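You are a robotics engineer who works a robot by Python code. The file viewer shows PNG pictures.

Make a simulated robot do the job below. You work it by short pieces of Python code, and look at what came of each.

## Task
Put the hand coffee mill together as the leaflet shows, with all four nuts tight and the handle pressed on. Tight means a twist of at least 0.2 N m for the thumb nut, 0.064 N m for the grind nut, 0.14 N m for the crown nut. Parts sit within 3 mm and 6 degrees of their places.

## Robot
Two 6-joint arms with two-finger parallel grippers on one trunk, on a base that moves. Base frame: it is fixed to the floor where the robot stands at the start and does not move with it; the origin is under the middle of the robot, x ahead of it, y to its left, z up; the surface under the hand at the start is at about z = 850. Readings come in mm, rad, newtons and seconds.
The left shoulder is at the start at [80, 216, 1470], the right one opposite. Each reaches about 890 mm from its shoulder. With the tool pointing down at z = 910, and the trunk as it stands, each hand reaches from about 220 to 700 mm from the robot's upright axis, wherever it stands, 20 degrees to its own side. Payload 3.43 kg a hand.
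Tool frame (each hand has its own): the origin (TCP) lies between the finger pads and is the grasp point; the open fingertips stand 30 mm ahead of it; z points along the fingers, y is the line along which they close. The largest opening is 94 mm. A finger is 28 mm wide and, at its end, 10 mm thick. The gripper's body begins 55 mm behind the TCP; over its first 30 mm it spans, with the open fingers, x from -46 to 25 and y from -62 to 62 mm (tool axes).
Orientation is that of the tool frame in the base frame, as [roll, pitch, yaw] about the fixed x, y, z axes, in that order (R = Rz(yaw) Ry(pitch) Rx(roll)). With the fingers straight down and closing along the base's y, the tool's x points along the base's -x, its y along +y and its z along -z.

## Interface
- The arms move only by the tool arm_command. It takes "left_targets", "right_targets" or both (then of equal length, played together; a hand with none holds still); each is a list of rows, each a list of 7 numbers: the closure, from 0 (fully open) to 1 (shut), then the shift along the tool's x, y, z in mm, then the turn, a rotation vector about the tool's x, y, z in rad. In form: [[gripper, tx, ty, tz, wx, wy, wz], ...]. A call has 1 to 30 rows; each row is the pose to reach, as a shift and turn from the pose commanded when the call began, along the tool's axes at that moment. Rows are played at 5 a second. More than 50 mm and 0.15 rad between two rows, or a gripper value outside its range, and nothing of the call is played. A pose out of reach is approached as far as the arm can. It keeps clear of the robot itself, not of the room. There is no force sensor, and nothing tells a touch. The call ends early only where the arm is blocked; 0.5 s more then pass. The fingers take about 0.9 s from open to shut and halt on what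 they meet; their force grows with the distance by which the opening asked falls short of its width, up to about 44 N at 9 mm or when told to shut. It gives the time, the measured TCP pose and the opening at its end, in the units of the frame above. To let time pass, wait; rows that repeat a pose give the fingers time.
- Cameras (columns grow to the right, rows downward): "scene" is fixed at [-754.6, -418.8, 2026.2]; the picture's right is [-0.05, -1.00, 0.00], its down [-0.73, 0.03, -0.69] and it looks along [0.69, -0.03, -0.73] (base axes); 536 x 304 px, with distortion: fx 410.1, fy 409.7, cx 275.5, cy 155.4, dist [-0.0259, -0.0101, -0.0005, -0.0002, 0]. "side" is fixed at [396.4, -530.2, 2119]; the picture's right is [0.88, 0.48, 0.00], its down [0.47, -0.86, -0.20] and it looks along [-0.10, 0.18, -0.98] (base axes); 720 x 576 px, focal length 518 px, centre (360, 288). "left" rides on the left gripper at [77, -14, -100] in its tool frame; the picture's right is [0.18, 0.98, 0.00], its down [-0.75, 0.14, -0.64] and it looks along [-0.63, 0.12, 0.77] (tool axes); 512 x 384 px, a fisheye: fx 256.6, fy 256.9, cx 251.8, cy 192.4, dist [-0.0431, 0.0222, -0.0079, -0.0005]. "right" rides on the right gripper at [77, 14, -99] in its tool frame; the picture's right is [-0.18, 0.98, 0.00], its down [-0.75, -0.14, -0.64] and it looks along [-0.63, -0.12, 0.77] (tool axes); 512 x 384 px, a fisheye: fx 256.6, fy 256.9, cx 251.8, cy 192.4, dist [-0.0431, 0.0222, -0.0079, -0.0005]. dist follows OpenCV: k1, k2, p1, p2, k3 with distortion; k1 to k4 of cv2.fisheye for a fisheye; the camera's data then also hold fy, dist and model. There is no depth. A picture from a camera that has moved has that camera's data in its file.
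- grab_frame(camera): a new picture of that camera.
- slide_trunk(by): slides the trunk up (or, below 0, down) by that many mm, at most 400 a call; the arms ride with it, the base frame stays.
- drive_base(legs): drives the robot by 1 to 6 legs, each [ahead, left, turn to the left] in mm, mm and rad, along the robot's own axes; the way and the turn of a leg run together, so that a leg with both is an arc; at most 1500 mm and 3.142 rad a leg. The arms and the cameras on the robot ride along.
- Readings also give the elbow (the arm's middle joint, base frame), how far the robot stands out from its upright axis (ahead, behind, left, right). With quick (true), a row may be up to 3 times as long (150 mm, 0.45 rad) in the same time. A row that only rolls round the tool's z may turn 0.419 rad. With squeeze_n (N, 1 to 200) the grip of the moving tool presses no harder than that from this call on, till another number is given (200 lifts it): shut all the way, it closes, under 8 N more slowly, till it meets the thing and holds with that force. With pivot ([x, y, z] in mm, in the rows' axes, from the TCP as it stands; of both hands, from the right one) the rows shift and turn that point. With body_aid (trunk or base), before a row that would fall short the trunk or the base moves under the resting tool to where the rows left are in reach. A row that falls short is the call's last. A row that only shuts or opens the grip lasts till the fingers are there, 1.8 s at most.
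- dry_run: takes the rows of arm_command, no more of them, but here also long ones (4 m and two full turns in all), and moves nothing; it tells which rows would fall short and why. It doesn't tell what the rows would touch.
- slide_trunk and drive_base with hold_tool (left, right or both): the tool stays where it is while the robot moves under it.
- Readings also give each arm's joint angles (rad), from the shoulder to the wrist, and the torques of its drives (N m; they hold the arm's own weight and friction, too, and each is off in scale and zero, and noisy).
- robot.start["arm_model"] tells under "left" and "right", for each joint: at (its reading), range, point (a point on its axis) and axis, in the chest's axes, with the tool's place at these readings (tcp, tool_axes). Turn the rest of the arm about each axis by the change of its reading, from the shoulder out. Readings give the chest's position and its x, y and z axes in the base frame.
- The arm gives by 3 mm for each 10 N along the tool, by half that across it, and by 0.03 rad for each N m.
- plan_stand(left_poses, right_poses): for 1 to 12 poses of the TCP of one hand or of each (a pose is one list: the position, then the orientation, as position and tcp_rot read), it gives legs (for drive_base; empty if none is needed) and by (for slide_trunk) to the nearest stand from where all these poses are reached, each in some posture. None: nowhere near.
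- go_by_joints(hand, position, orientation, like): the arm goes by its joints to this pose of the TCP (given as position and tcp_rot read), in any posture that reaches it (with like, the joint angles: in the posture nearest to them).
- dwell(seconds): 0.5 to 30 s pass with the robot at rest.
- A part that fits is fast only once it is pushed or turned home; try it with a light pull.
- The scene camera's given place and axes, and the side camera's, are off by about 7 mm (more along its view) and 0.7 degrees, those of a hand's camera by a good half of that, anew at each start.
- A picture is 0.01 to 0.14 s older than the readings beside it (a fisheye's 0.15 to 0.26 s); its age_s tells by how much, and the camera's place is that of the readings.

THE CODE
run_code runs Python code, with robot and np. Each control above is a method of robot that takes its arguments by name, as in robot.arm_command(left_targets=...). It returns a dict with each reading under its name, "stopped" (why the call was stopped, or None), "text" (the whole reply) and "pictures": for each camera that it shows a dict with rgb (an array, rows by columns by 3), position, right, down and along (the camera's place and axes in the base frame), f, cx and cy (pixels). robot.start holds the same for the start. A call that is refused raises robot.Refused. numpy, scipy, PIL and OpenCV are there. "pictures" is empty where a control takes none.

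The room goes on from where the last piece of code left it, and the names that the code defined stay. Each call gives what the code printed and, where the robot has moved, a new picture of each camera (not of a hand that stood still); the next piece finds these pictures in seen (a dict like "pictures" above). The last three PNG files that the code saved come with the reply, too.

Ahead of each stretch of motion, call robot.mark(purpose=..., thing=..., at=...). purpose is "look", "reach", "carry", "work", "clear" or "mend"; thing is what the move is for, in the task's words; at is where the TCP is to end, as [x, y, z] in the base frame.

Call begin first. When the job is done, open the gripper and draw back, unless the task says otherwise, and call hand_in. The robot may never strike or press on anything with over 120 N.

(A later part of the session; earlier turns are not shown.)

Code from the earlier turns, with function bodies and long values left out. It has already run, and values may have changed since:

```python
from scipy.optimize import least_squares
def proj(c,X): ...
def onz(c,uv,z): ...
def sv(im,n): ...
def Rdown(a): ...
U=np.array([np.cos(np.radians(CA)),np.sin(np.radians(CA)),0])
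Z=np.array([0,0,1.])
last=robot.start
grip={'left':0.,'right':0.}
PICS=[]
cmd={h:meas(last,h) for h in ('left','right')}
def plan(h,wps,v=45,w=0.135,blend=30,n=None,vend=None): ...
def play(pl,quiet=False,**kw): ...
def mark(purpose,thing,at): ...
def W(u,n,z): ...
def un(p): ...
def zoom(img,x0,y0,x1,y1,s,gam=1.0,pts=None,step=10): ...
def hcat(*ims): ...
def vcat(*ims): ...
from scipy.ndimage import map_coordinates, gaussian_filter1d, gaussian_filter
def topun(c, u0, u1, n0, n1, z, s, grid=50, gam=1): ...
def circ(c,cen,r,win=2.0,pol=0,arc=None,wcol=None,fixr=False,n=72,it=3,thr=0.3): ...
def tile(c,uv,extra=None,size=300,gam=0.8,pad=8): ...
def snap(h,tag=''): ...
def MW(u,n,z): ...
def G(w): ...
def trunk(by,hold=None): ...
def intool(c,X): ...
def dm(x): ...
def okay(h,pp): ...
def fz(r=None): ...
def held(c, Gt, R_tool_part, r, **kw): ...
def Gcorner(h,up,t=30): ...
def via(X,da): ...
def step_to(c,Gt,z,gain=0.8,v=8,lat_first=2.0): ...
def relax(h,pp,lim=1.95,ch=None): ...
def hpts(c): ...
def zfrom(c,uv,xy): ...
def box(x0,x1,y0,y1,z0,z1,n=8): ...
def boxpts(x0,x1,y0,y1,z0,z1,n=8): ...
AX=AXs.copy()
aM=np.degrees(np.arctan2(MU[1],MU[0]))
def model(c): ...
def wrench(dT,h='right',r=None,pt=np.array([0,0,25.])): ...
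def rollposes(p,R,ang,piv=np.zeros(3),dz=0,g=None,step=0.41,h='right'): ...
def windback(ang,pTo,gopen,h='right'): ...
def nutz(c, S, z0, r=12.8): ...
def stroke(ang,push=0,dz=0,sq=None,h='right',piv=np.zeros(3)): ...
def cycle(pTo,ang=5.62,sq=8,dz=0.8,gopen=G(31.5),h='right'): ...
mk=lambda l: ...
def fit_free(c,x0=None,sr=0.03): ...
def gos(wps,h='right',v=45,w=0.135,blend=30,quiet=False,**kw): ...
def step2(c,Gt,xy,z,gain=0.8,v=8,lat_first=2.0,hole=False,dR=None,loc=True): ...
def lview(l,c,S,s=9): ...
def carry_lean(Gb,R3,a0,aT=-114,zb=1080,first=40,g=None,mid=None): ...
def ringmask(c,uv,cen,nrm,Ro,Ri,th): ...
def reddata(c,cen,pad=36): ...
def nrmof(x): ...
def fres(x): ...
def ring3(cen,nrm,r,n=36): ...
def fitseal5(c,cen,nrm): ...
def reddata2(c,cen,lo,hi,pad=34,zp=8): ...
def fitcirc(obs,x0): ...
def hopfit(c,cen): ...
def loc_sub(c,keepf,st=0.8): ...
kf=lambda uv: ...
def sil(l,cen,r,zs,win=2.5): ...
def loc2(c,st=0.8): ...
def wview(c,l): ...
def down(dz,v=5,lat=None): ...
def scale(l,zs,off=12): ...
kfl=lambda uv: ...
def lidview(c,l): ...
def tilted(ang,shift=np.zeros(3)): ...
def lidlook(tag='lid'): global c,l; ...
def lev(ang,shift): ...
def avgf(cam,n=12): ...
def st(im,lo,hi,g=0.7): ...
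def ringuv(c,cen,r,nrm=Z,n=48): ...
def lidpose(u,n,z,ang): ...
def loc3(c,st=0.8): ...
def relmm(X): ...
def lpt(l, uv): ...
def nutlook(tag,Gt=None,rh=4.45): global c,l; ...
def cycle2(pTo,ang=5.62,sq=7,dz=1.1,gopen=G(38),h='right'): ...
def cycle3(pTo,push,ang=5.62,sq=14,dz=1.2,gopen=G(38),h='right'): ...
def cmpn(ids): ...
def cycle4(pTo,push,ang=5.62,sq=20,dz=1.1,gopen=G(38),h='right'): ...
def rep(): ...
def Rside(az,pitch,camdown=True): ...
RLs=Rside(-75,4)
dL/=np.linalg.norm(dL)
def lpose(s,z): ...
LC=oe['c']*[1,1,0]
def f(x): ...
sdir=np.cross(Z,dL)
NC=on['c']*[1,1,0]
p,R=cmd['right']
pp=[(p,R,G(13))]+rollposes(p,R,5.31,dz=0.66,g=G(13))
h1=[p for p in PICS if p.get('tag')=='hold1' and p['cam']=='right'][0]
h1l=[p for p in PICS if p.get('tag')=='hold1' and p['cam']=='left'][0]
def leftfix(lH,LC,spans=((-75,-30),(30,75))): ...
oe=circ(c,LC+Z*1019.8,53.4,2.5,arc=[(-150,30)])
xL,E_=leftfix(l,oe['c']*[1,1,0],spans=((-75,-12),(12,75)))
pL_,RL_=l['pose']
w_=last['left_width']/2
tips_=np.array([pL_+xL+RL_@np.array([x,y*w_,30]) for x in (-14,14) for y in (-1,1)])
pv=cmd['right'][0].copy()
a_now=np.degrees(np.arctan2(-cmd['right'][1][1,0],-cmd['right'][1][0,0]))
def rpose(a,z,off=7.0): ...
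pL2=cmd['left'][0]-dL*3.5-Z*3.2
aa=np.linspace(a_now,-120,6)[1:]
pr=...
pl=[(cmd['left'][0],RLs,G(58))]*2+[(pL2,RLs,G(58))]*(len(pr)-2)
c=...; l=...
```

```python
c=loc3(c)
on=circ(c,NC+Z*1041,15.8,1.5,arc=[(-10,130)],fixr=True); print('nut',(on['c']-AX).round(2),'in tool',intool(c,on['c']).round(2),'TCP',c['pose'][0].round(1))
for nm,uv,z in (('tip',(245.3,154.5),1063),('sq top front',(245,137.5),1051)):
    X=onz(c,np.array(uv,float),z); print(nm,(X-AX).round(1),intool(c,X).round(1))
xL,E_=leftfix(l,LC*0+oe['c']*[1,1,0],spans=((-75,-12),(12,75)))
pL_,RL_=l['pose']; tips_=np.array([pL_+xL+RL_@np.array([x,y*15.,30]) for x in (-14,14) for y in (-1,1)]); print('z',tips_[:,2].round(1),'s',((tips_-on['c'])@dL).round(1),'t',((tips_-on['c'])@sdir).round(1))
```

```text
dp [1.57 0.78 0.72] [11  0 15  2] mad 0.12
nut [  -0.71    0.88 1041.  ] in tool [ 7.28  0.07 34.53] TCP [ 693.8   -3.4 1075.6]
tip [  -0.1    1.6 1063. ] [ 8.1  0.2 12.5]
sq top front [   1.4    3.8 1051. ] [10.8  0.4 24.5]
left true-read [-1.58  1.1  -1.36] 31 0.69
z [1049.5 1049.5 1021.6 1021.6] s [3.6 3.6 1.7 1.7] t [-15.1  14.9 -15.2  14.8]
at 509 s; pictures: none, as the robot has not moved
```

```python
mark('work','grind nut',rpose(-60,1077.3)[0])
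play({'right':[rpose(-120,1077.3)+(1.0,)]},quiet=True,squeeze_n=44); print('w',last['right_width'])
pr=[rpose(a,1077.3)+(1.0,) for a in (-111,-101,-91,-91)]
pl=[(pL2,RLs,g) for g in (G(58),G(50),G(42),G(42))]
play({'right':pr,'left':pl},quiet=True); T0=fz(); T0[6]=0.008; tot=0; rep()
play({'left':[(pL2,RLs,1.0)]},quiet=True,squeeze_n=30); rep(); print('left w',last['left_width'])
c=snap('right','sq1')
sv(zoom(st(avgf('right',3),20,220,0.9),185,75,315,205,7,1,step=10),'a.png')
```

```text
w 4.3
tot 0 dT6 0.042 q6 1.717 lag 0.0047 w 4.3 z 1076.3 F [0. 0. 0.]
tot 0 dT6 -0.028 q6 1.719 lag -0.0003 w 4.3 z 1076.4 F [ 1.1  2.2 -0.1]
left w 29.4
at 513 s; pictures: scene, right, left, side, a.png
```

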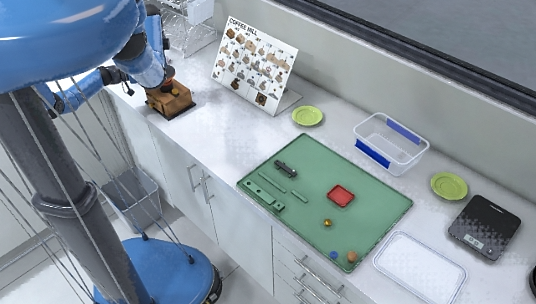

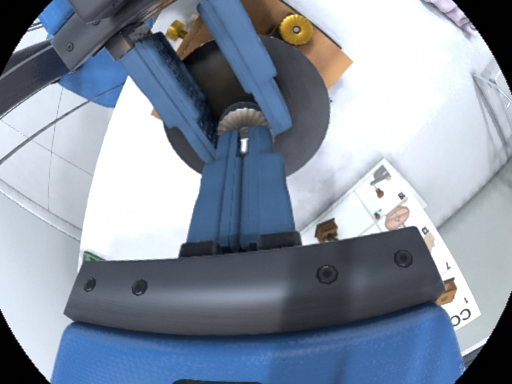

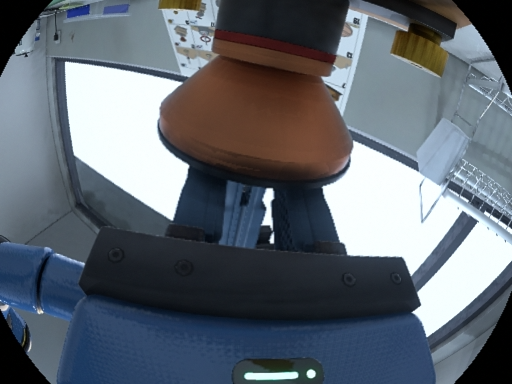

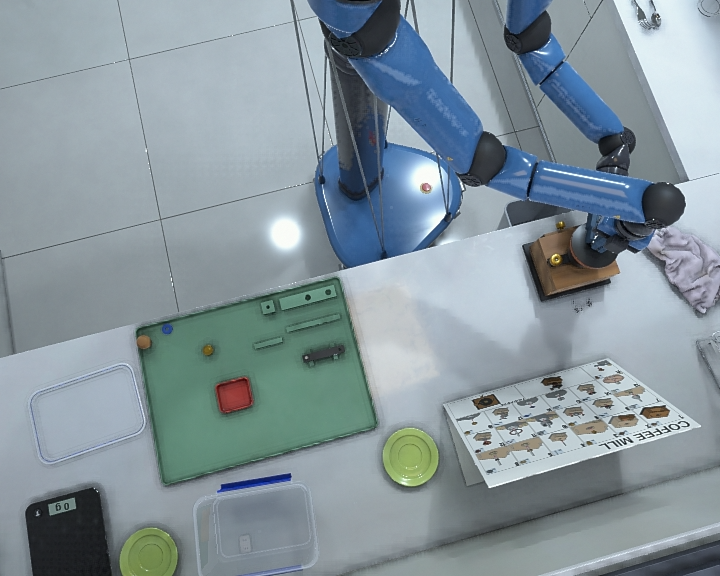

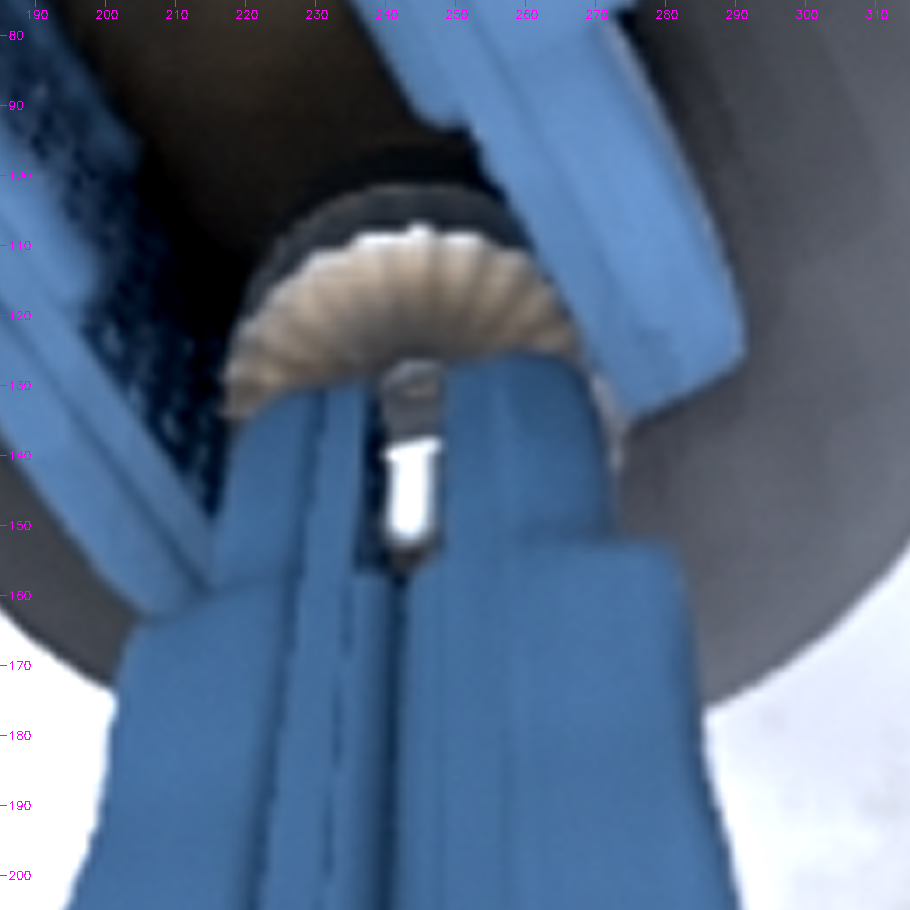

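```python
TL1=np.array(last['left_joint torques'])
for a in (-85,-79,-73,-67,-61):
    play({'right':[rpose(a,1077.3)+(1.0,)]},quiet=True); tot=a; rep(); print('   left w',last['left_width'],(np.array(last['left_joint torques'])-TL1).round(2))
    if (fz()-T0)[6]<-0.17: break
c=snap('right','sq2')
sv(zoom(st(avgf('right',3),20,220,0.9),185,75,315,205,7,1,step=10),'a.png')
```

```text
tot -85 dT6 -0.168 q6 1.621 lag -0.007 w 4.3 z 1076.4 F [ 2.1  3.3 -0.8]
   left w 29.4 [ 0.66 -0.03  0.07 -0.67 -0.12  0.11 -0.01]
tot -79 dT6 -0.188 q6 1.518 lag -0.0068 w 4.3 z 1076.2 F [ 1.9  3.5 -0.8]
   left w 29.4 [ 0.13 -0.21  0.49 -0.21 -0.04  0.05  0.11]
at 514 s; pictures: scene, right, side, a.png
```

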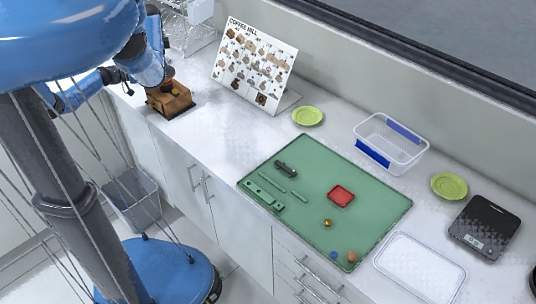

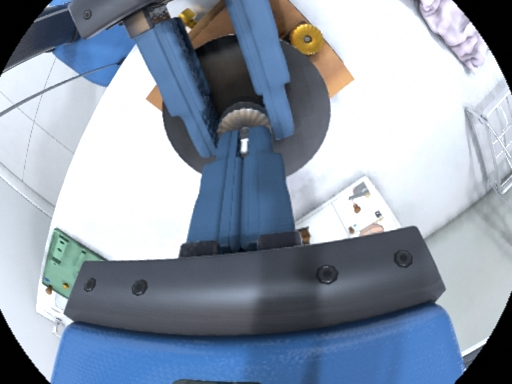

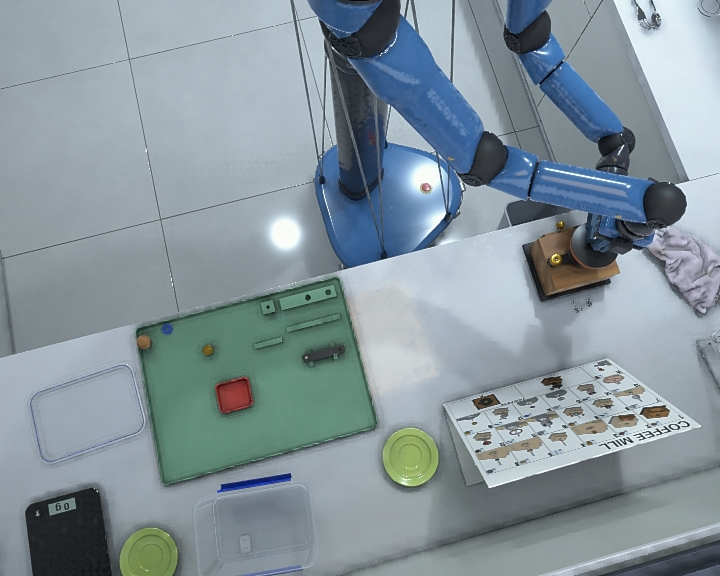

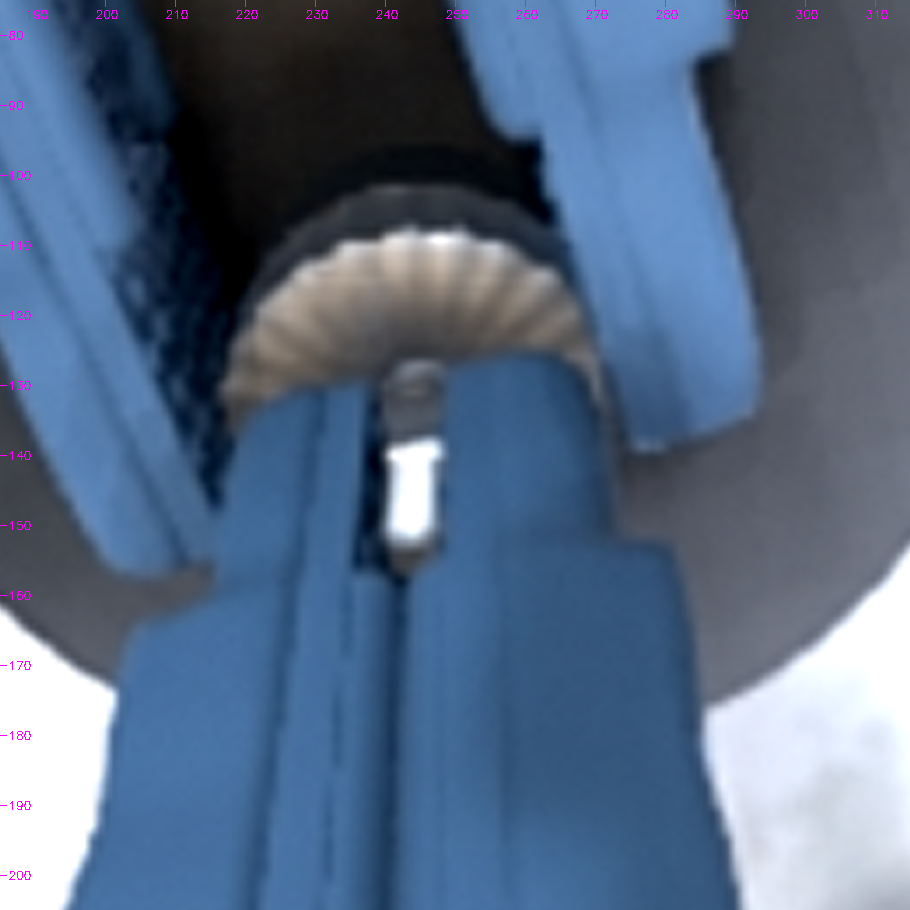

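```python
RLo=Rside(-80,31); pLo=AX*[1,1,0]-np.array([np.cos(np.radians(-80)),np.sin(np.radians(-80)),0])*150+Z*1063
pl=[(pL2,RLs,G(50)),(pL2,RLs,G(64))]
sav=cmd['left']; gs_=grip['left']; grip['left']=G(64)
pl+=plan('left',[(pL2-dL*45+Z*7,RLs,G(80)),(pLo,RLo,0.0)],v=32,w=0.12,blend=25); grip['left']=gs_
aSq=aM-90; n=len(pl); print(n,aSq)
pr=[rpose(-81,1077.3)+(1.0,)]*3+[rpose(-81+(aSq+81)*min(1,k/4),1077.3)+(1.0,) for k in range(1,n-2)]
if okay('left',pl) and okay('right',pr):
    mark('clear','grind nut',pLo)
    play({'left':pl+[pl[-1]],'right':pr+[pr[-1]]}); rep()
    c=snap('right','sq3'); l=snap('left','sq3')
    R=c['pose'][1]; print('a',np.degrees(np.arctan2(-R[1,0],-R[0,0])))
    sv(hcat(zoom(c['rgb'],185,75,315,205,5,0.8,step=10),zoom(l['rgb'],190,110,320,210,6.5,0.8,step=10)),'a.png')
```

```text
9 -46.876683857057834
left t 516.9 p [ 670.7  151.6 1063.8] err [-1.44  2.02  0.8 ] rot err [-0.16 -0.17  0.15] w 94.1 q [ 0.23  0.06  0.    1.71  1.   -1.49 -1.29] chest z 1502.9 stop None
right t 516.9 p [ 701.7   -2.  1076.3] err [-1.87  0.95 -1.  ] rot err [ 0.14 -0.23  0.32] w 4.3 q [-0.4   0.62  0.    1.22  0.   -1.84  0.95] chest z 1502.9 stop None
tot -79 dT6 -0.028 q6 0.948 lag 0.0056 w 4.3 z 1076.3 F [ 0.8 -0.7  2.2]
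a -46.56698508591421
at 517 s; pictures: scene, right, left, side, a.png
```

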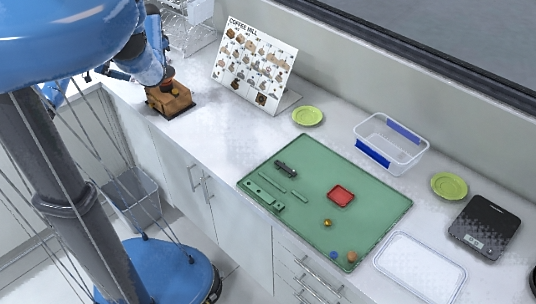

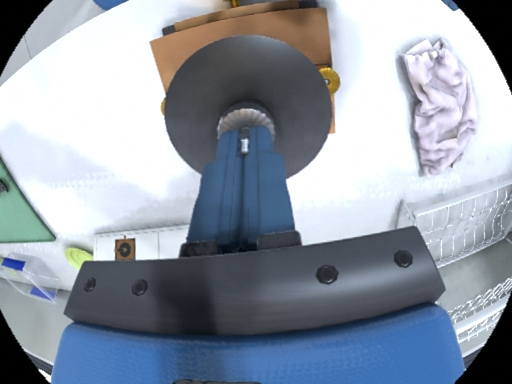

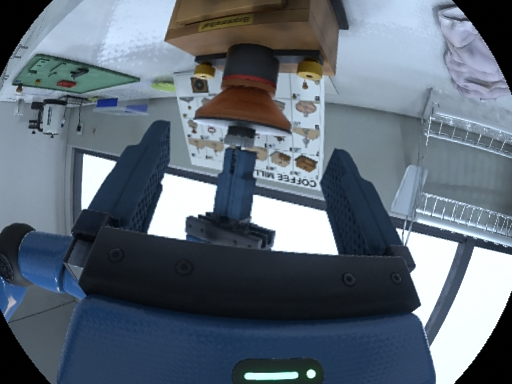

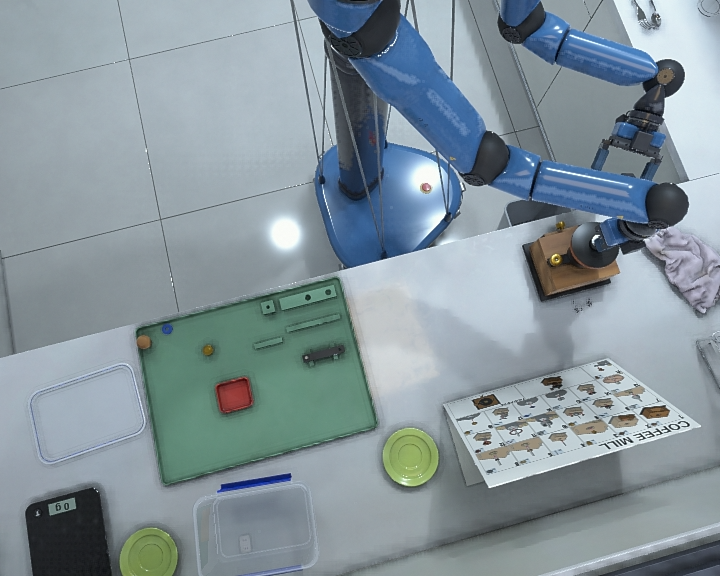

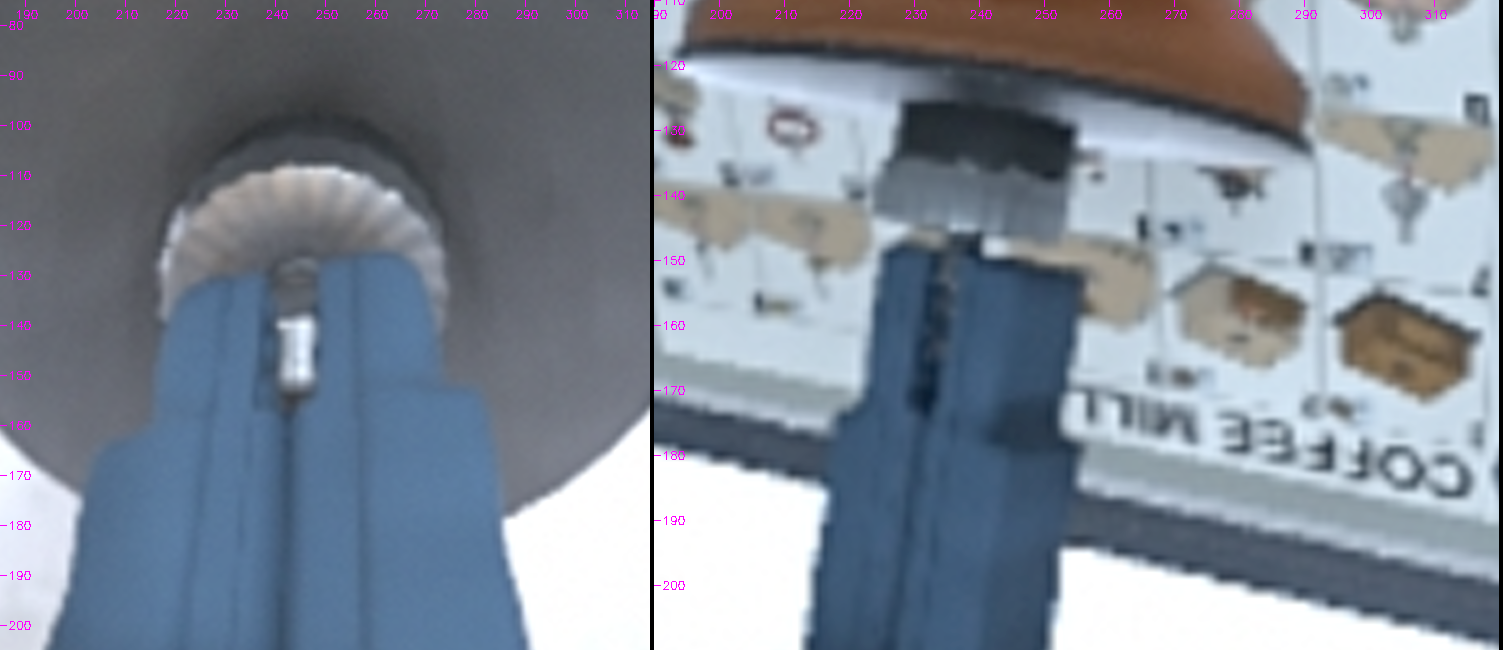

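```python
XB=W(-490,388.8,855.3); cand=[]
for i,p in enumerate(PICS):
    if p['cam']!='right': continue
    try: uv=proj(p,XB)
    except Exception: continue
    d_=np.linalg.norm(p['position']-XB)
    if d_<420 and 20<uv[0]<490 and 10<uv[1]<330 and (XB-p['position'])@p['along']>0:
        col=p['rgb'][int(uv[1]),int(uv[0])]; cand.append((round(d_),i,p['tag'],uv.round(),un(p['position']).round()))
for x in sorted(cand,key=lambda x:x[0])[:22]: print(x)
sv(hcat(*[topun(PICS[i],-600,-380,340,500,855,2.6,grid=20) for i in (96,81)]),'a.png')
```

```text
(149, 72, 'spring_grip', array([331., 127.]), array([-458.,  402., 1000.]))
(152, 71, 'spring_down', array([333., 128.]), array([-456.,  404., 1003.]))
(174, 69, 'spring_hover', array([328., 125.]), array([-457.,  407., 1026.]))
(174, 73, 'spring_up', array([324., 130.]), array([-458.,  402., 1026.]))
(195, 83, 'cone_down', array([430.,  47.]), array([-360.,  406., 1000.]))
(195, 84, 'cone_grip', array([430.,  47.]), array([-360.,  406., 1000.]))
(216, 85, 'cone_up', array([412.,  58.]), array([-361.,  407., 1027.]))
(221, 81, 'cone_hover', array([411.,  60.]), array([-359.,  406., 1032.]))
(266, 17, 'drawer_grip', array([ 43., 173.]), array([-396.,  590., 1003.]))
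(267, 15, 'drawer_down', array([ 43., 172.]), array([-397.,  590., 1004.]))
(304, 190, 'seal_down', array([440., 325.]), array([-266.,  538.,  996.]))
(304, 191, 'seal_grip', array([440., 325.]), array([-266.,  538.,  996.]))
(307, 189, 'seal_near', array([437., 320.]), array([-267.,  538., 1004.]))
(310, 18, 'drawer_lift', array([ 77., 136.]), array([-397.,  589., 1073.]))
(318, 187, 'seal_hover', array([430., 305.]), array([-268.,  538., 1028.]))
(319, 14, 'tray3', array([ 95., 163.]), array([-414.,  606., 1076.]))
(320, 192, 'seal_up', array([431., 307.]), array([-265.,  539., 1025.]))
(334, 44, 'shaft_at', array([ 36., 157.]), array([-224.,  328., 1047.]))
(336, 45, 'shaft_grip', array([ 36., 158.]), array([-221.,  326., 1047.]))
(337, 43, 'shaft_side', array([ 28., 123.]), array([-223.,  370., 1060.]))
(382, 13, 'tray2', array([142., 246.]), array([-220.,  559., 1065.]))
at 517 s; pictures: a.png
```

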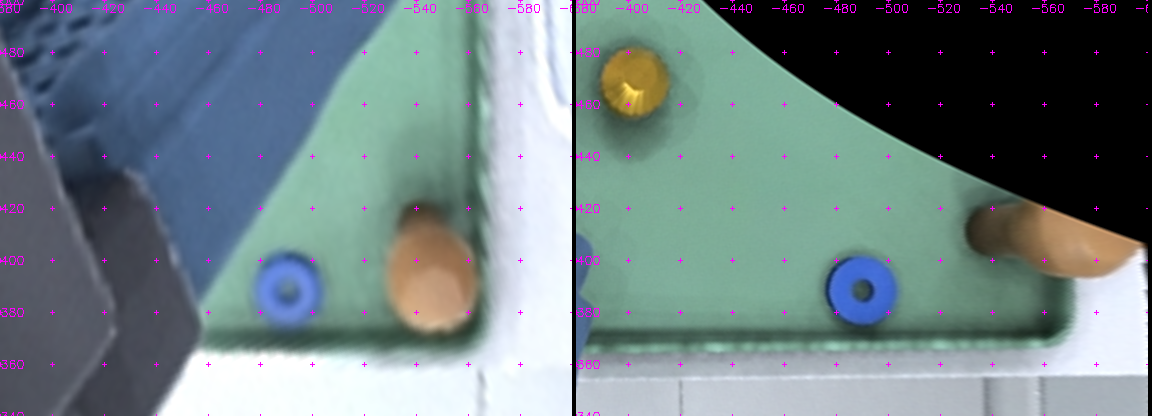

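```python
sv(hcat(PICS[72]['rgb'],PICS[69]['rgb'],PICS[17]['rgb']),'a.png')
sv(hcat(*[topun(PICS[i],-590,-430,350,450,853.2,4.5,grid=10) for i in (72,69)]),'b.png')
ims=[]
for i in (72,69,83,17,14,96):
    p=PICS[i]; uv=proj(p,np.array([W(-540,412,853.2),W(-540,412,895)])); m=uv.mean(0); h=max(np.abs(uv[0]-uv[1]).max()/2+22,28)
    ims.append(zoom(p['rgb'],m[0]-h,m[1]-h,m[0]+h,m[1]+h,440/(2*int(h)),0.8,pts=[uv])[:430,:430])
sv(vcat(hcat(*ims[:3]),hcat(*ims[3:])),'c.png')
```

```text
at 517 s; pictures: a.png, b.png, c.png
```

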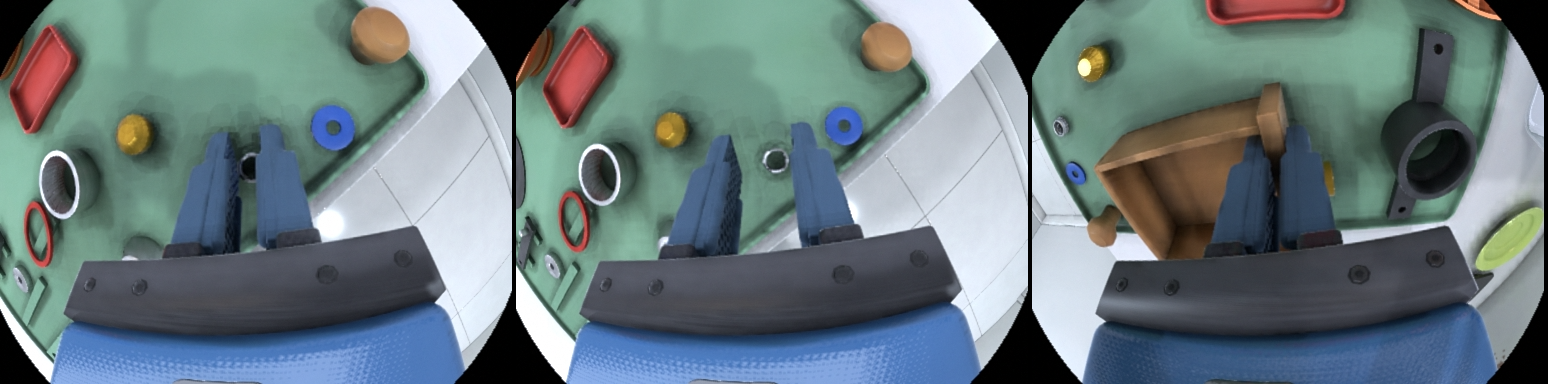

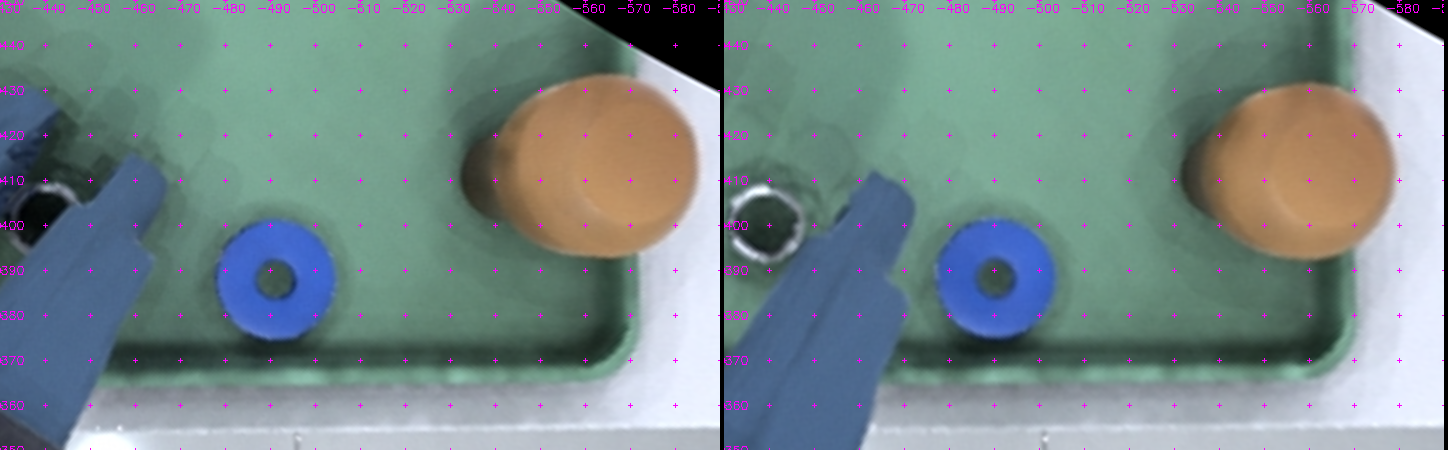

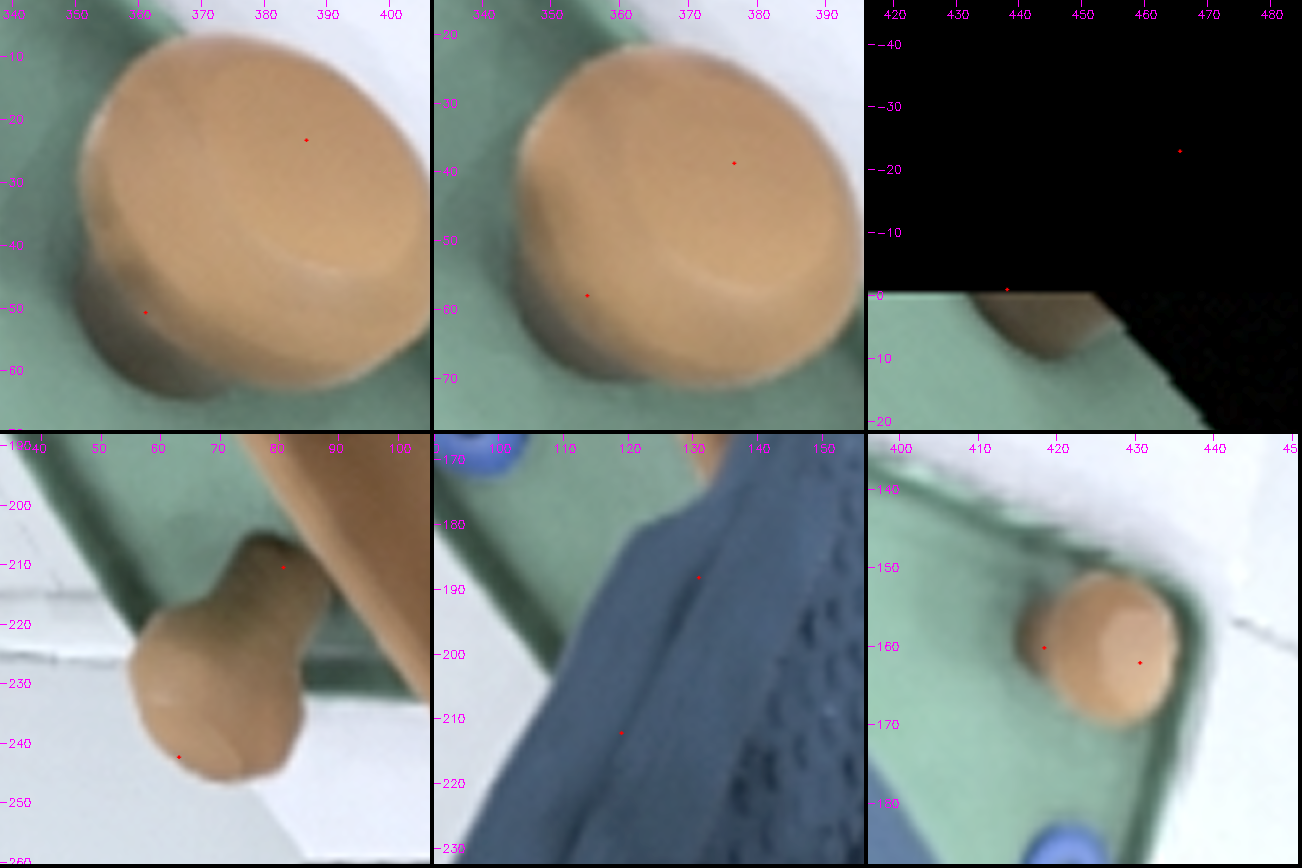

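```python
aB=-47.4; RB=Rdown(aB); XB=W(-490,388.8,855.3); pB=W(-490,390.3,883.2); gB=G(33)
p0,R0=cmd['right']
pre=[(p0,R0,G(18))]; gs_=grip['right']; grip['right']=G(18)
wps=[(p0+Z*27,R0,G(20)),(MW(-150,70,1100),Rdown(aB),gB),(W(180,580,1050),RB),(W(-120,545,1015),RB),(W(-370,450,1012),RB),(pB+Z*122,RB)]
pp=plan('right',wps,v=45,w=0.135,blend=25); grip['right']=gs_
pp,env=relax('right',pre+pp); print(len(pp),env)
if okay('right',pp):
    mark('reach','blue washer',pB)
    play({'right':pp})
    trunk(-76,hold='left')
    b1_=snap('right','bw_hover'); l=snap('left','gn_done')
    o=circ(b1_,XB,12.5,3.0); o2=circ(b1_,o['c'],4.1,1.5); print(un(o['c']),o['r'],un(o2['c']),o2['r'],intool(b1_,o['c']))
    sv(hcat(tile(b1_,o['uv'],[o2['uv']],size=650,pad=70),zoom(l['rgb'],190,110,300,190,8,0.8,step=10)),'a.png')
```

```text
27 [2.2 3.4 4.6 5.8 7.  7.  7.  6.  4.8 3.6 2.4 2.  1.  1.  0.  0.  0.  0.  0.  0.  0.  0.  0.  0.  0.  0.  0. ]
right t 522.8 p [ -94.8 -617.8 1003.9] err [ 1.7   1.17 -1.3 ] rot err [-0.35 -0.12  0.44] w 33.4 q [ 1.73  0.77  0.    0.73  0.   -1.5  -1.18] chest z 1502.9 stop None
right t 524.5 p [ -95.5 -618.9  927.7] err [ 1.    0.07 -1.5 ] rot err [-0.43 -0.04  0.21] w 33.4 q [ 1.73  0.77  0.    0.71  0.   -1.48 -1.17] chest z 1430.2 stop None
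left t 524.5 p [ 670.7  151.4 1064.3] err [-1.44  1.82  1.3 ] rot err [-0.16 -0.17  0.04] w 94.1 q [ 0.23  0.1   0.    1.89  0.99 -1.61 -1.11] chest z 1430.2 stop None
[-491.58  388.79  855.3 ] 12.959765245506 [-491.46  388.78  855.3 ] 4.315313977976597 [ 2.71 -0.98 72.67]
at 525 s; pictures: scene, right, side, a.png
```

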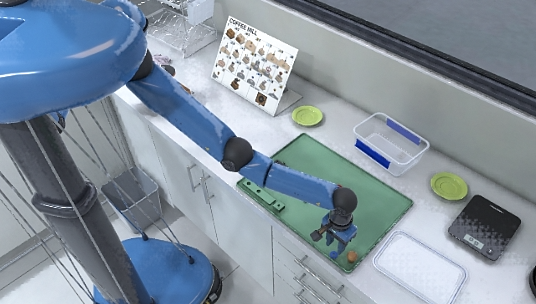

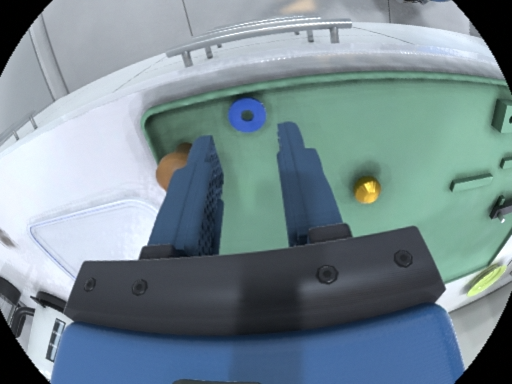

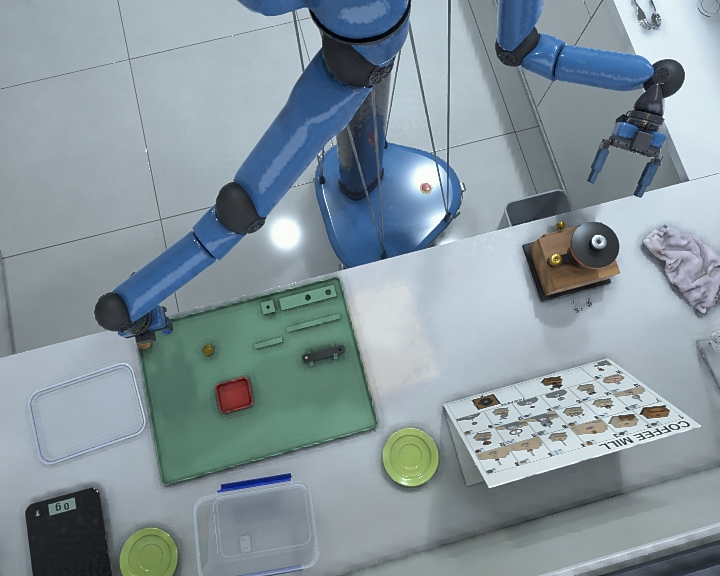

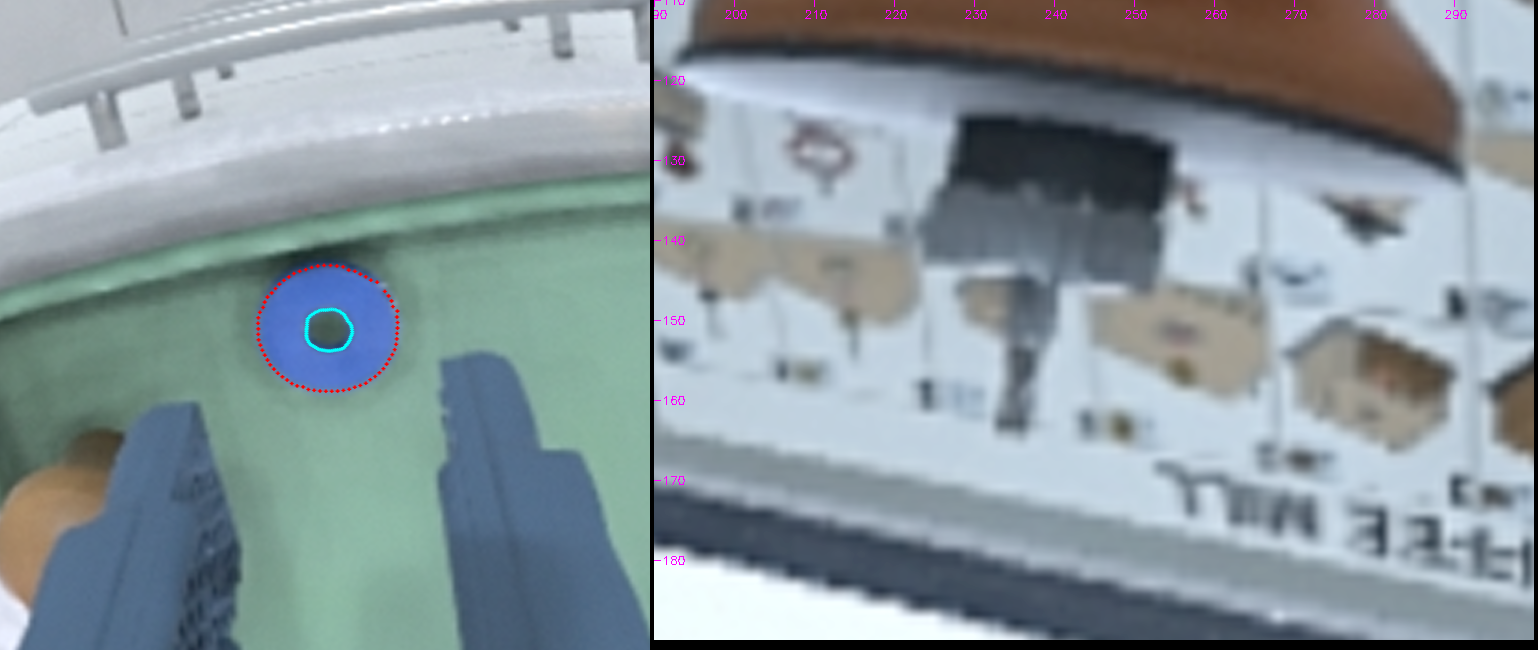

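```python
T0=fz(); p0,R0=cmd['right']
gos([(p0-Z*20-U*0.3,),(p0-Z*40-U*0.5,)],v=12,blend=3)
b2_=snap('right','bw_down'); print(wrench(fz()-T0))
o=circ(b2_,o['c'],12.9,2.0,arc=[(95,175),(275,355)]); o2=circ(b2_,o['c'],4.3,1.5); print(un(o['c']),o['r'],un(o2['c']),o2['r'],intool(b2_,o2['c']))
sv(tile(b2_,o['uv'],[o2['uv']],size=700,pad=50),'a.png')
```

```text
right t 526.3 p [ -95.1 -617.9  887.8] err [ 1.77  1.41 -1.4 ] rot err [-0.43 -0.04  0.33] w 33.4 q [ 1.73  0.87  0.    0.39  0.   -1.26 -1.18] chest z 1430.9 stop None
[-0.4  0.6 -0.8]
[-490.32  388.48  855.3 ] 12.993607316482523 [-490.08  388.47  855.3 ] 4.3167751945505906 [ 2.44 -0.96 33.  ]
at 526 s; pictures: scene, right, side, a.png
```

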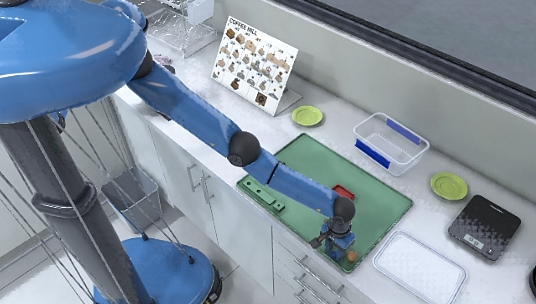

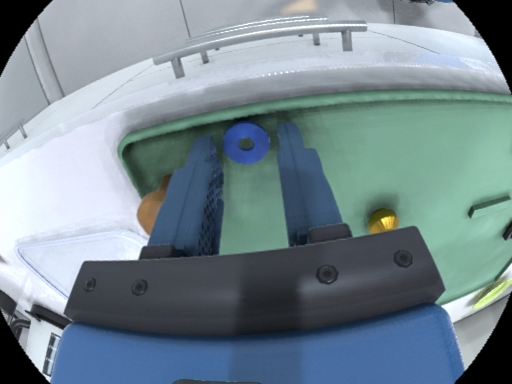

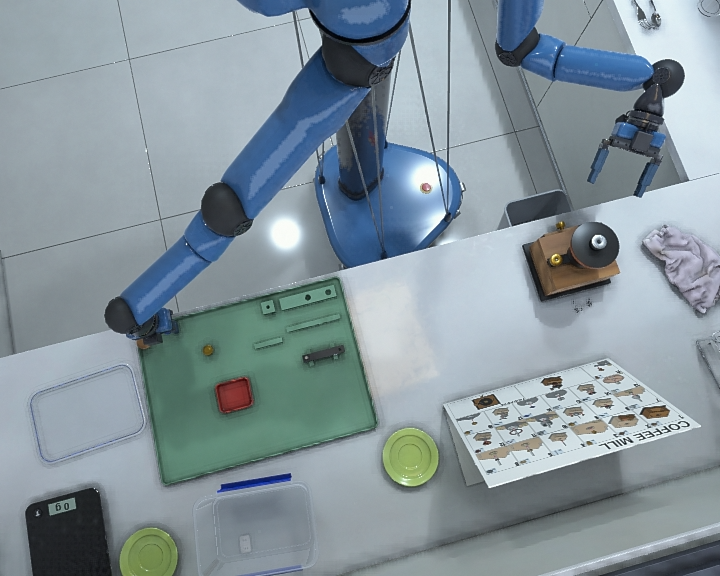

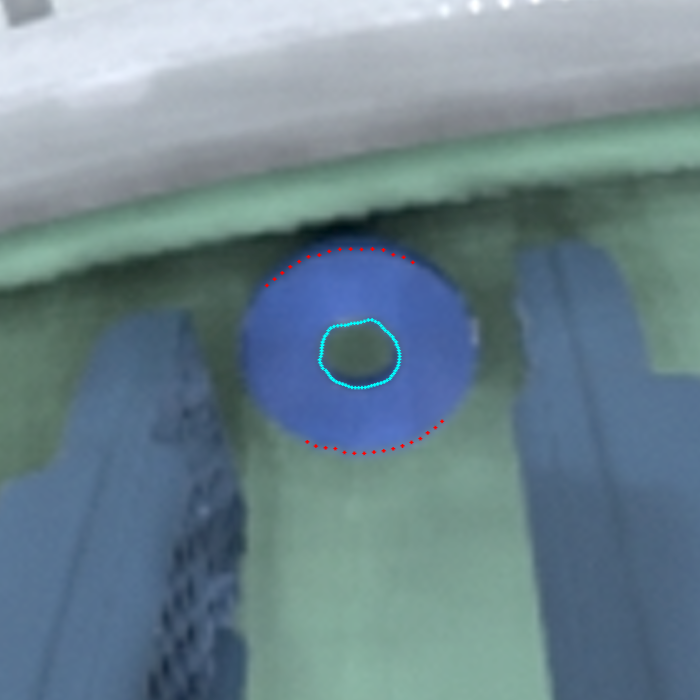

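```python
T0=fz(); p0,R0=cmd['right']
print(okay('right',[(p0-Z*10,R0,gB)]))
F=down(5.5,v=3,lat=-U*0.5); print((fz()-T0).round(2),last['chest position'][2])
for k in range(3):
    if F[2]>2.0: break
    F=down(1.5,v=2); print((fz()-T0).round(2))
b3_=snap('right','bw_touch')
o2=circ(b3_,o2['c'],4.3,1.5); o=circ(b3_,o2['c'],12.9,1.5,arc=[(95,175),(275,355)]); print(un(o['c']),o['r'],un(o2['c']),o2['r'],intool(b3_,o2['c']))
sv(tile(b3_,o['uv'],[o2['uv']],size=700,pad=50),'a.png')
```

```text
right hand would fall short: row 1 (row 1: the arm is stretched; short by 4.0 mm and 0.0 rad; the last pose is in reach with the trunk moved by -150.0 mm; with body_aid the robot looks for a place from which the rows are in reach)
False
down 5.5 F [-0.2 -0.7  2.2] z 883.9 cmd 883.7
[-0.49 -0.94  0.03 -0.88  0.15  0.02  0.02] 1431.2
[-489.59  388.45  855.3 ] 12.853036225306276 [-489.4   388.39  855.3 ] 4.3126029438926485 [ 2.7  -0.32 28.17]
at 527 s; pictures: scene, right, side, a.png
```

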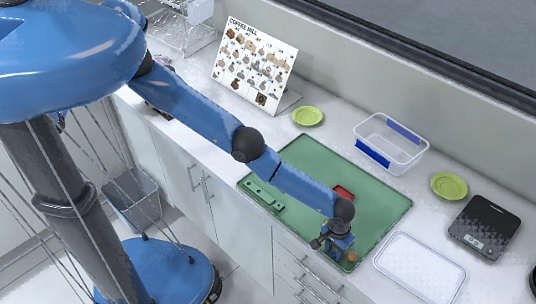

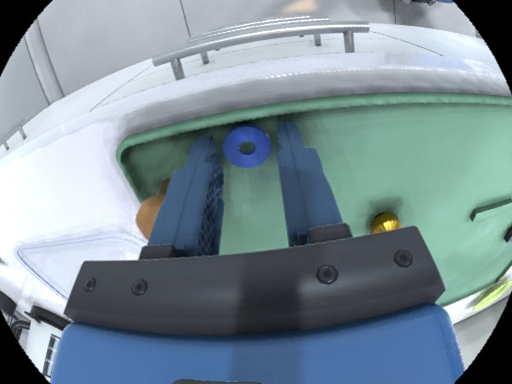

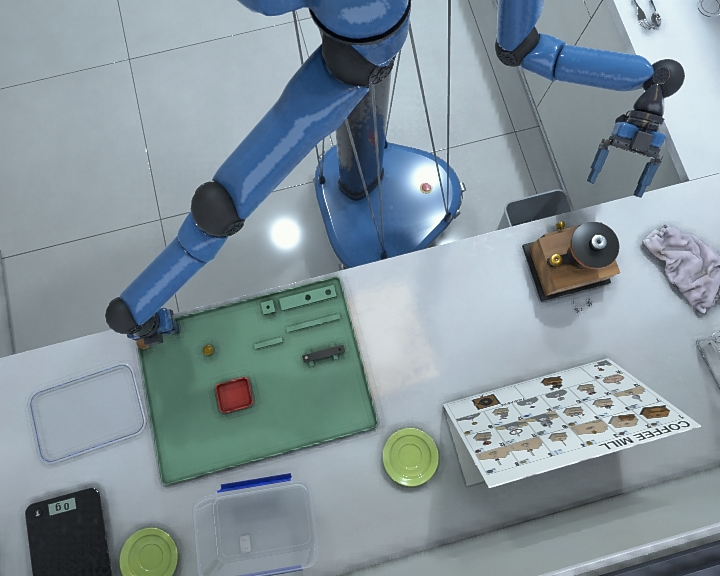

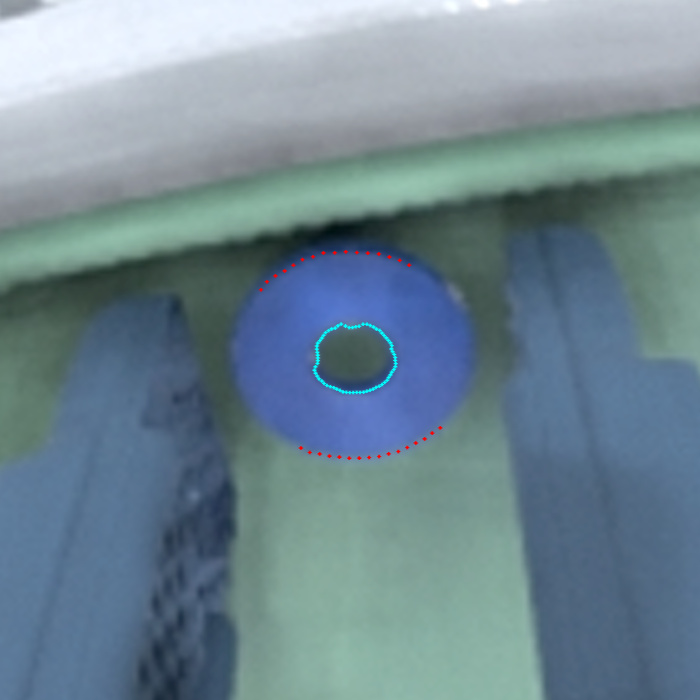

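```python
p0,R0=cmd['right']
play({'right':[(p0-Z*0.4,R0,1.0)]},squeeze_n=14)
b4_=snap('right','bw_grip')
o2=circ(b4_,o2['c'],4.3,1.5); o=circ(b4_,o2['c'],12.9,1.5,arc=[(95,175),(275,355)]); print(un(o['c']),o['r'],un(o2['c']),o2['r'],intool(b4_,o2['c']),intool(b4_,o['c']),wrench(fz()-T0))
sv(tile(b4_,o['uv'],[o2['uv']],size=700,pad=30),'a.png')
```

```text
right t 528.7 p [ -94.5 -618.5  884.9] err [2.74 1.14 1.6 ] rot err [-0.02  0.03 -0.13] w 23.9 q [ 1.73  0.96  0.    0.19  0.   -1.15 -1.17] chest z 1429.1 stop None
[-488.94  388.65  855.3 ] 13.251640052618882 [-488.72  388.64  855.3 ] 4.432916547636147 [ 3.05 -0.3  29.06] [ 3.04 -0.52 29.06] [0.7 0.1 3.8]
at 529 s; pictures: scene, right, side, a.png
```

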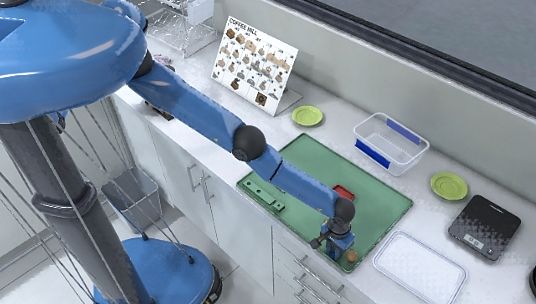

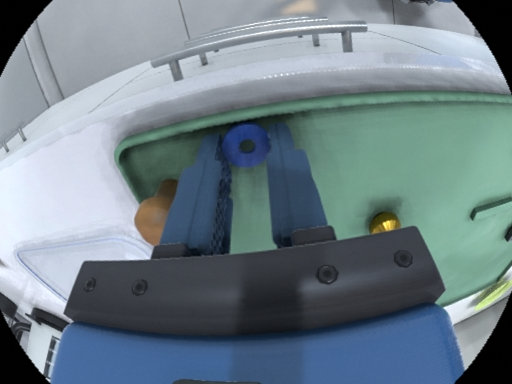

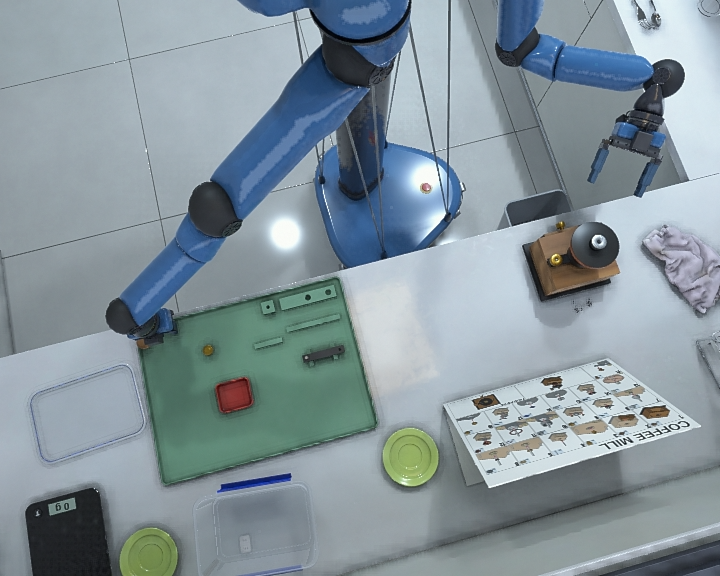

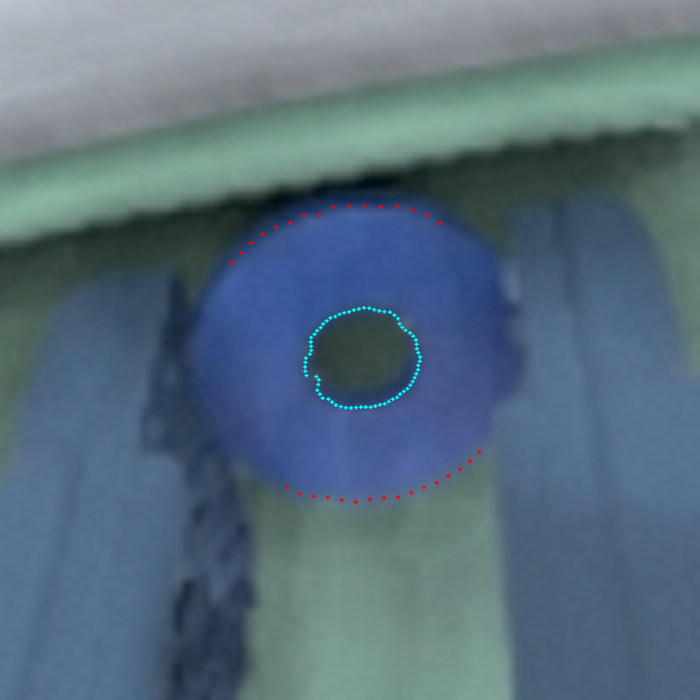

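```python
mark('carry','blue washer',AX+Z*1073)
trunk(73,hold='left')
b5_=snap('right','bw_up')
GB0=intool(b4_,o['c']); QB=b4_['pose'][1].T
oh=held(b5_,GB0,QB,4.3,win=1.5); oo=held(b5_,GB0,QB,13.0,win=1.5,arc=[(95,175),(275,355)]); print(oh['tool'],oh['r'],oo['tool'],oo['r'],last['right_width'])
sv(tile(b5_,oo['uv'],[oh['uv']],size=700,pad=30),'a.png')
```

```text
right t 530.5 p [ -95.8 -618.   955.7] err [ 1.44  1.64 -0.6 ] rot err [ 0.06  0.1  -0.13] w 23.9 q [ 1.73  0.96  0.    0.18  0.   -1.15 -1.16] chest z 1500.8 stop None
left t 530.5 p [ 671.2  151.6 1062.7] err [-0.94  2.02 -0.3 ] rot err [-0.16 -0.17  0.04] w 94.1 q [ 0.23  0.06  0.    1.71  1.   -1.49 -1.29] chest z 1500.8 stop None
[ 3.81 -0.35 29.06] 3.978043014960587 [ 3.48  0.14 29.06] 13.65970883049482 23.9
at 530 s; pictures: scene, right, side, a.png
```

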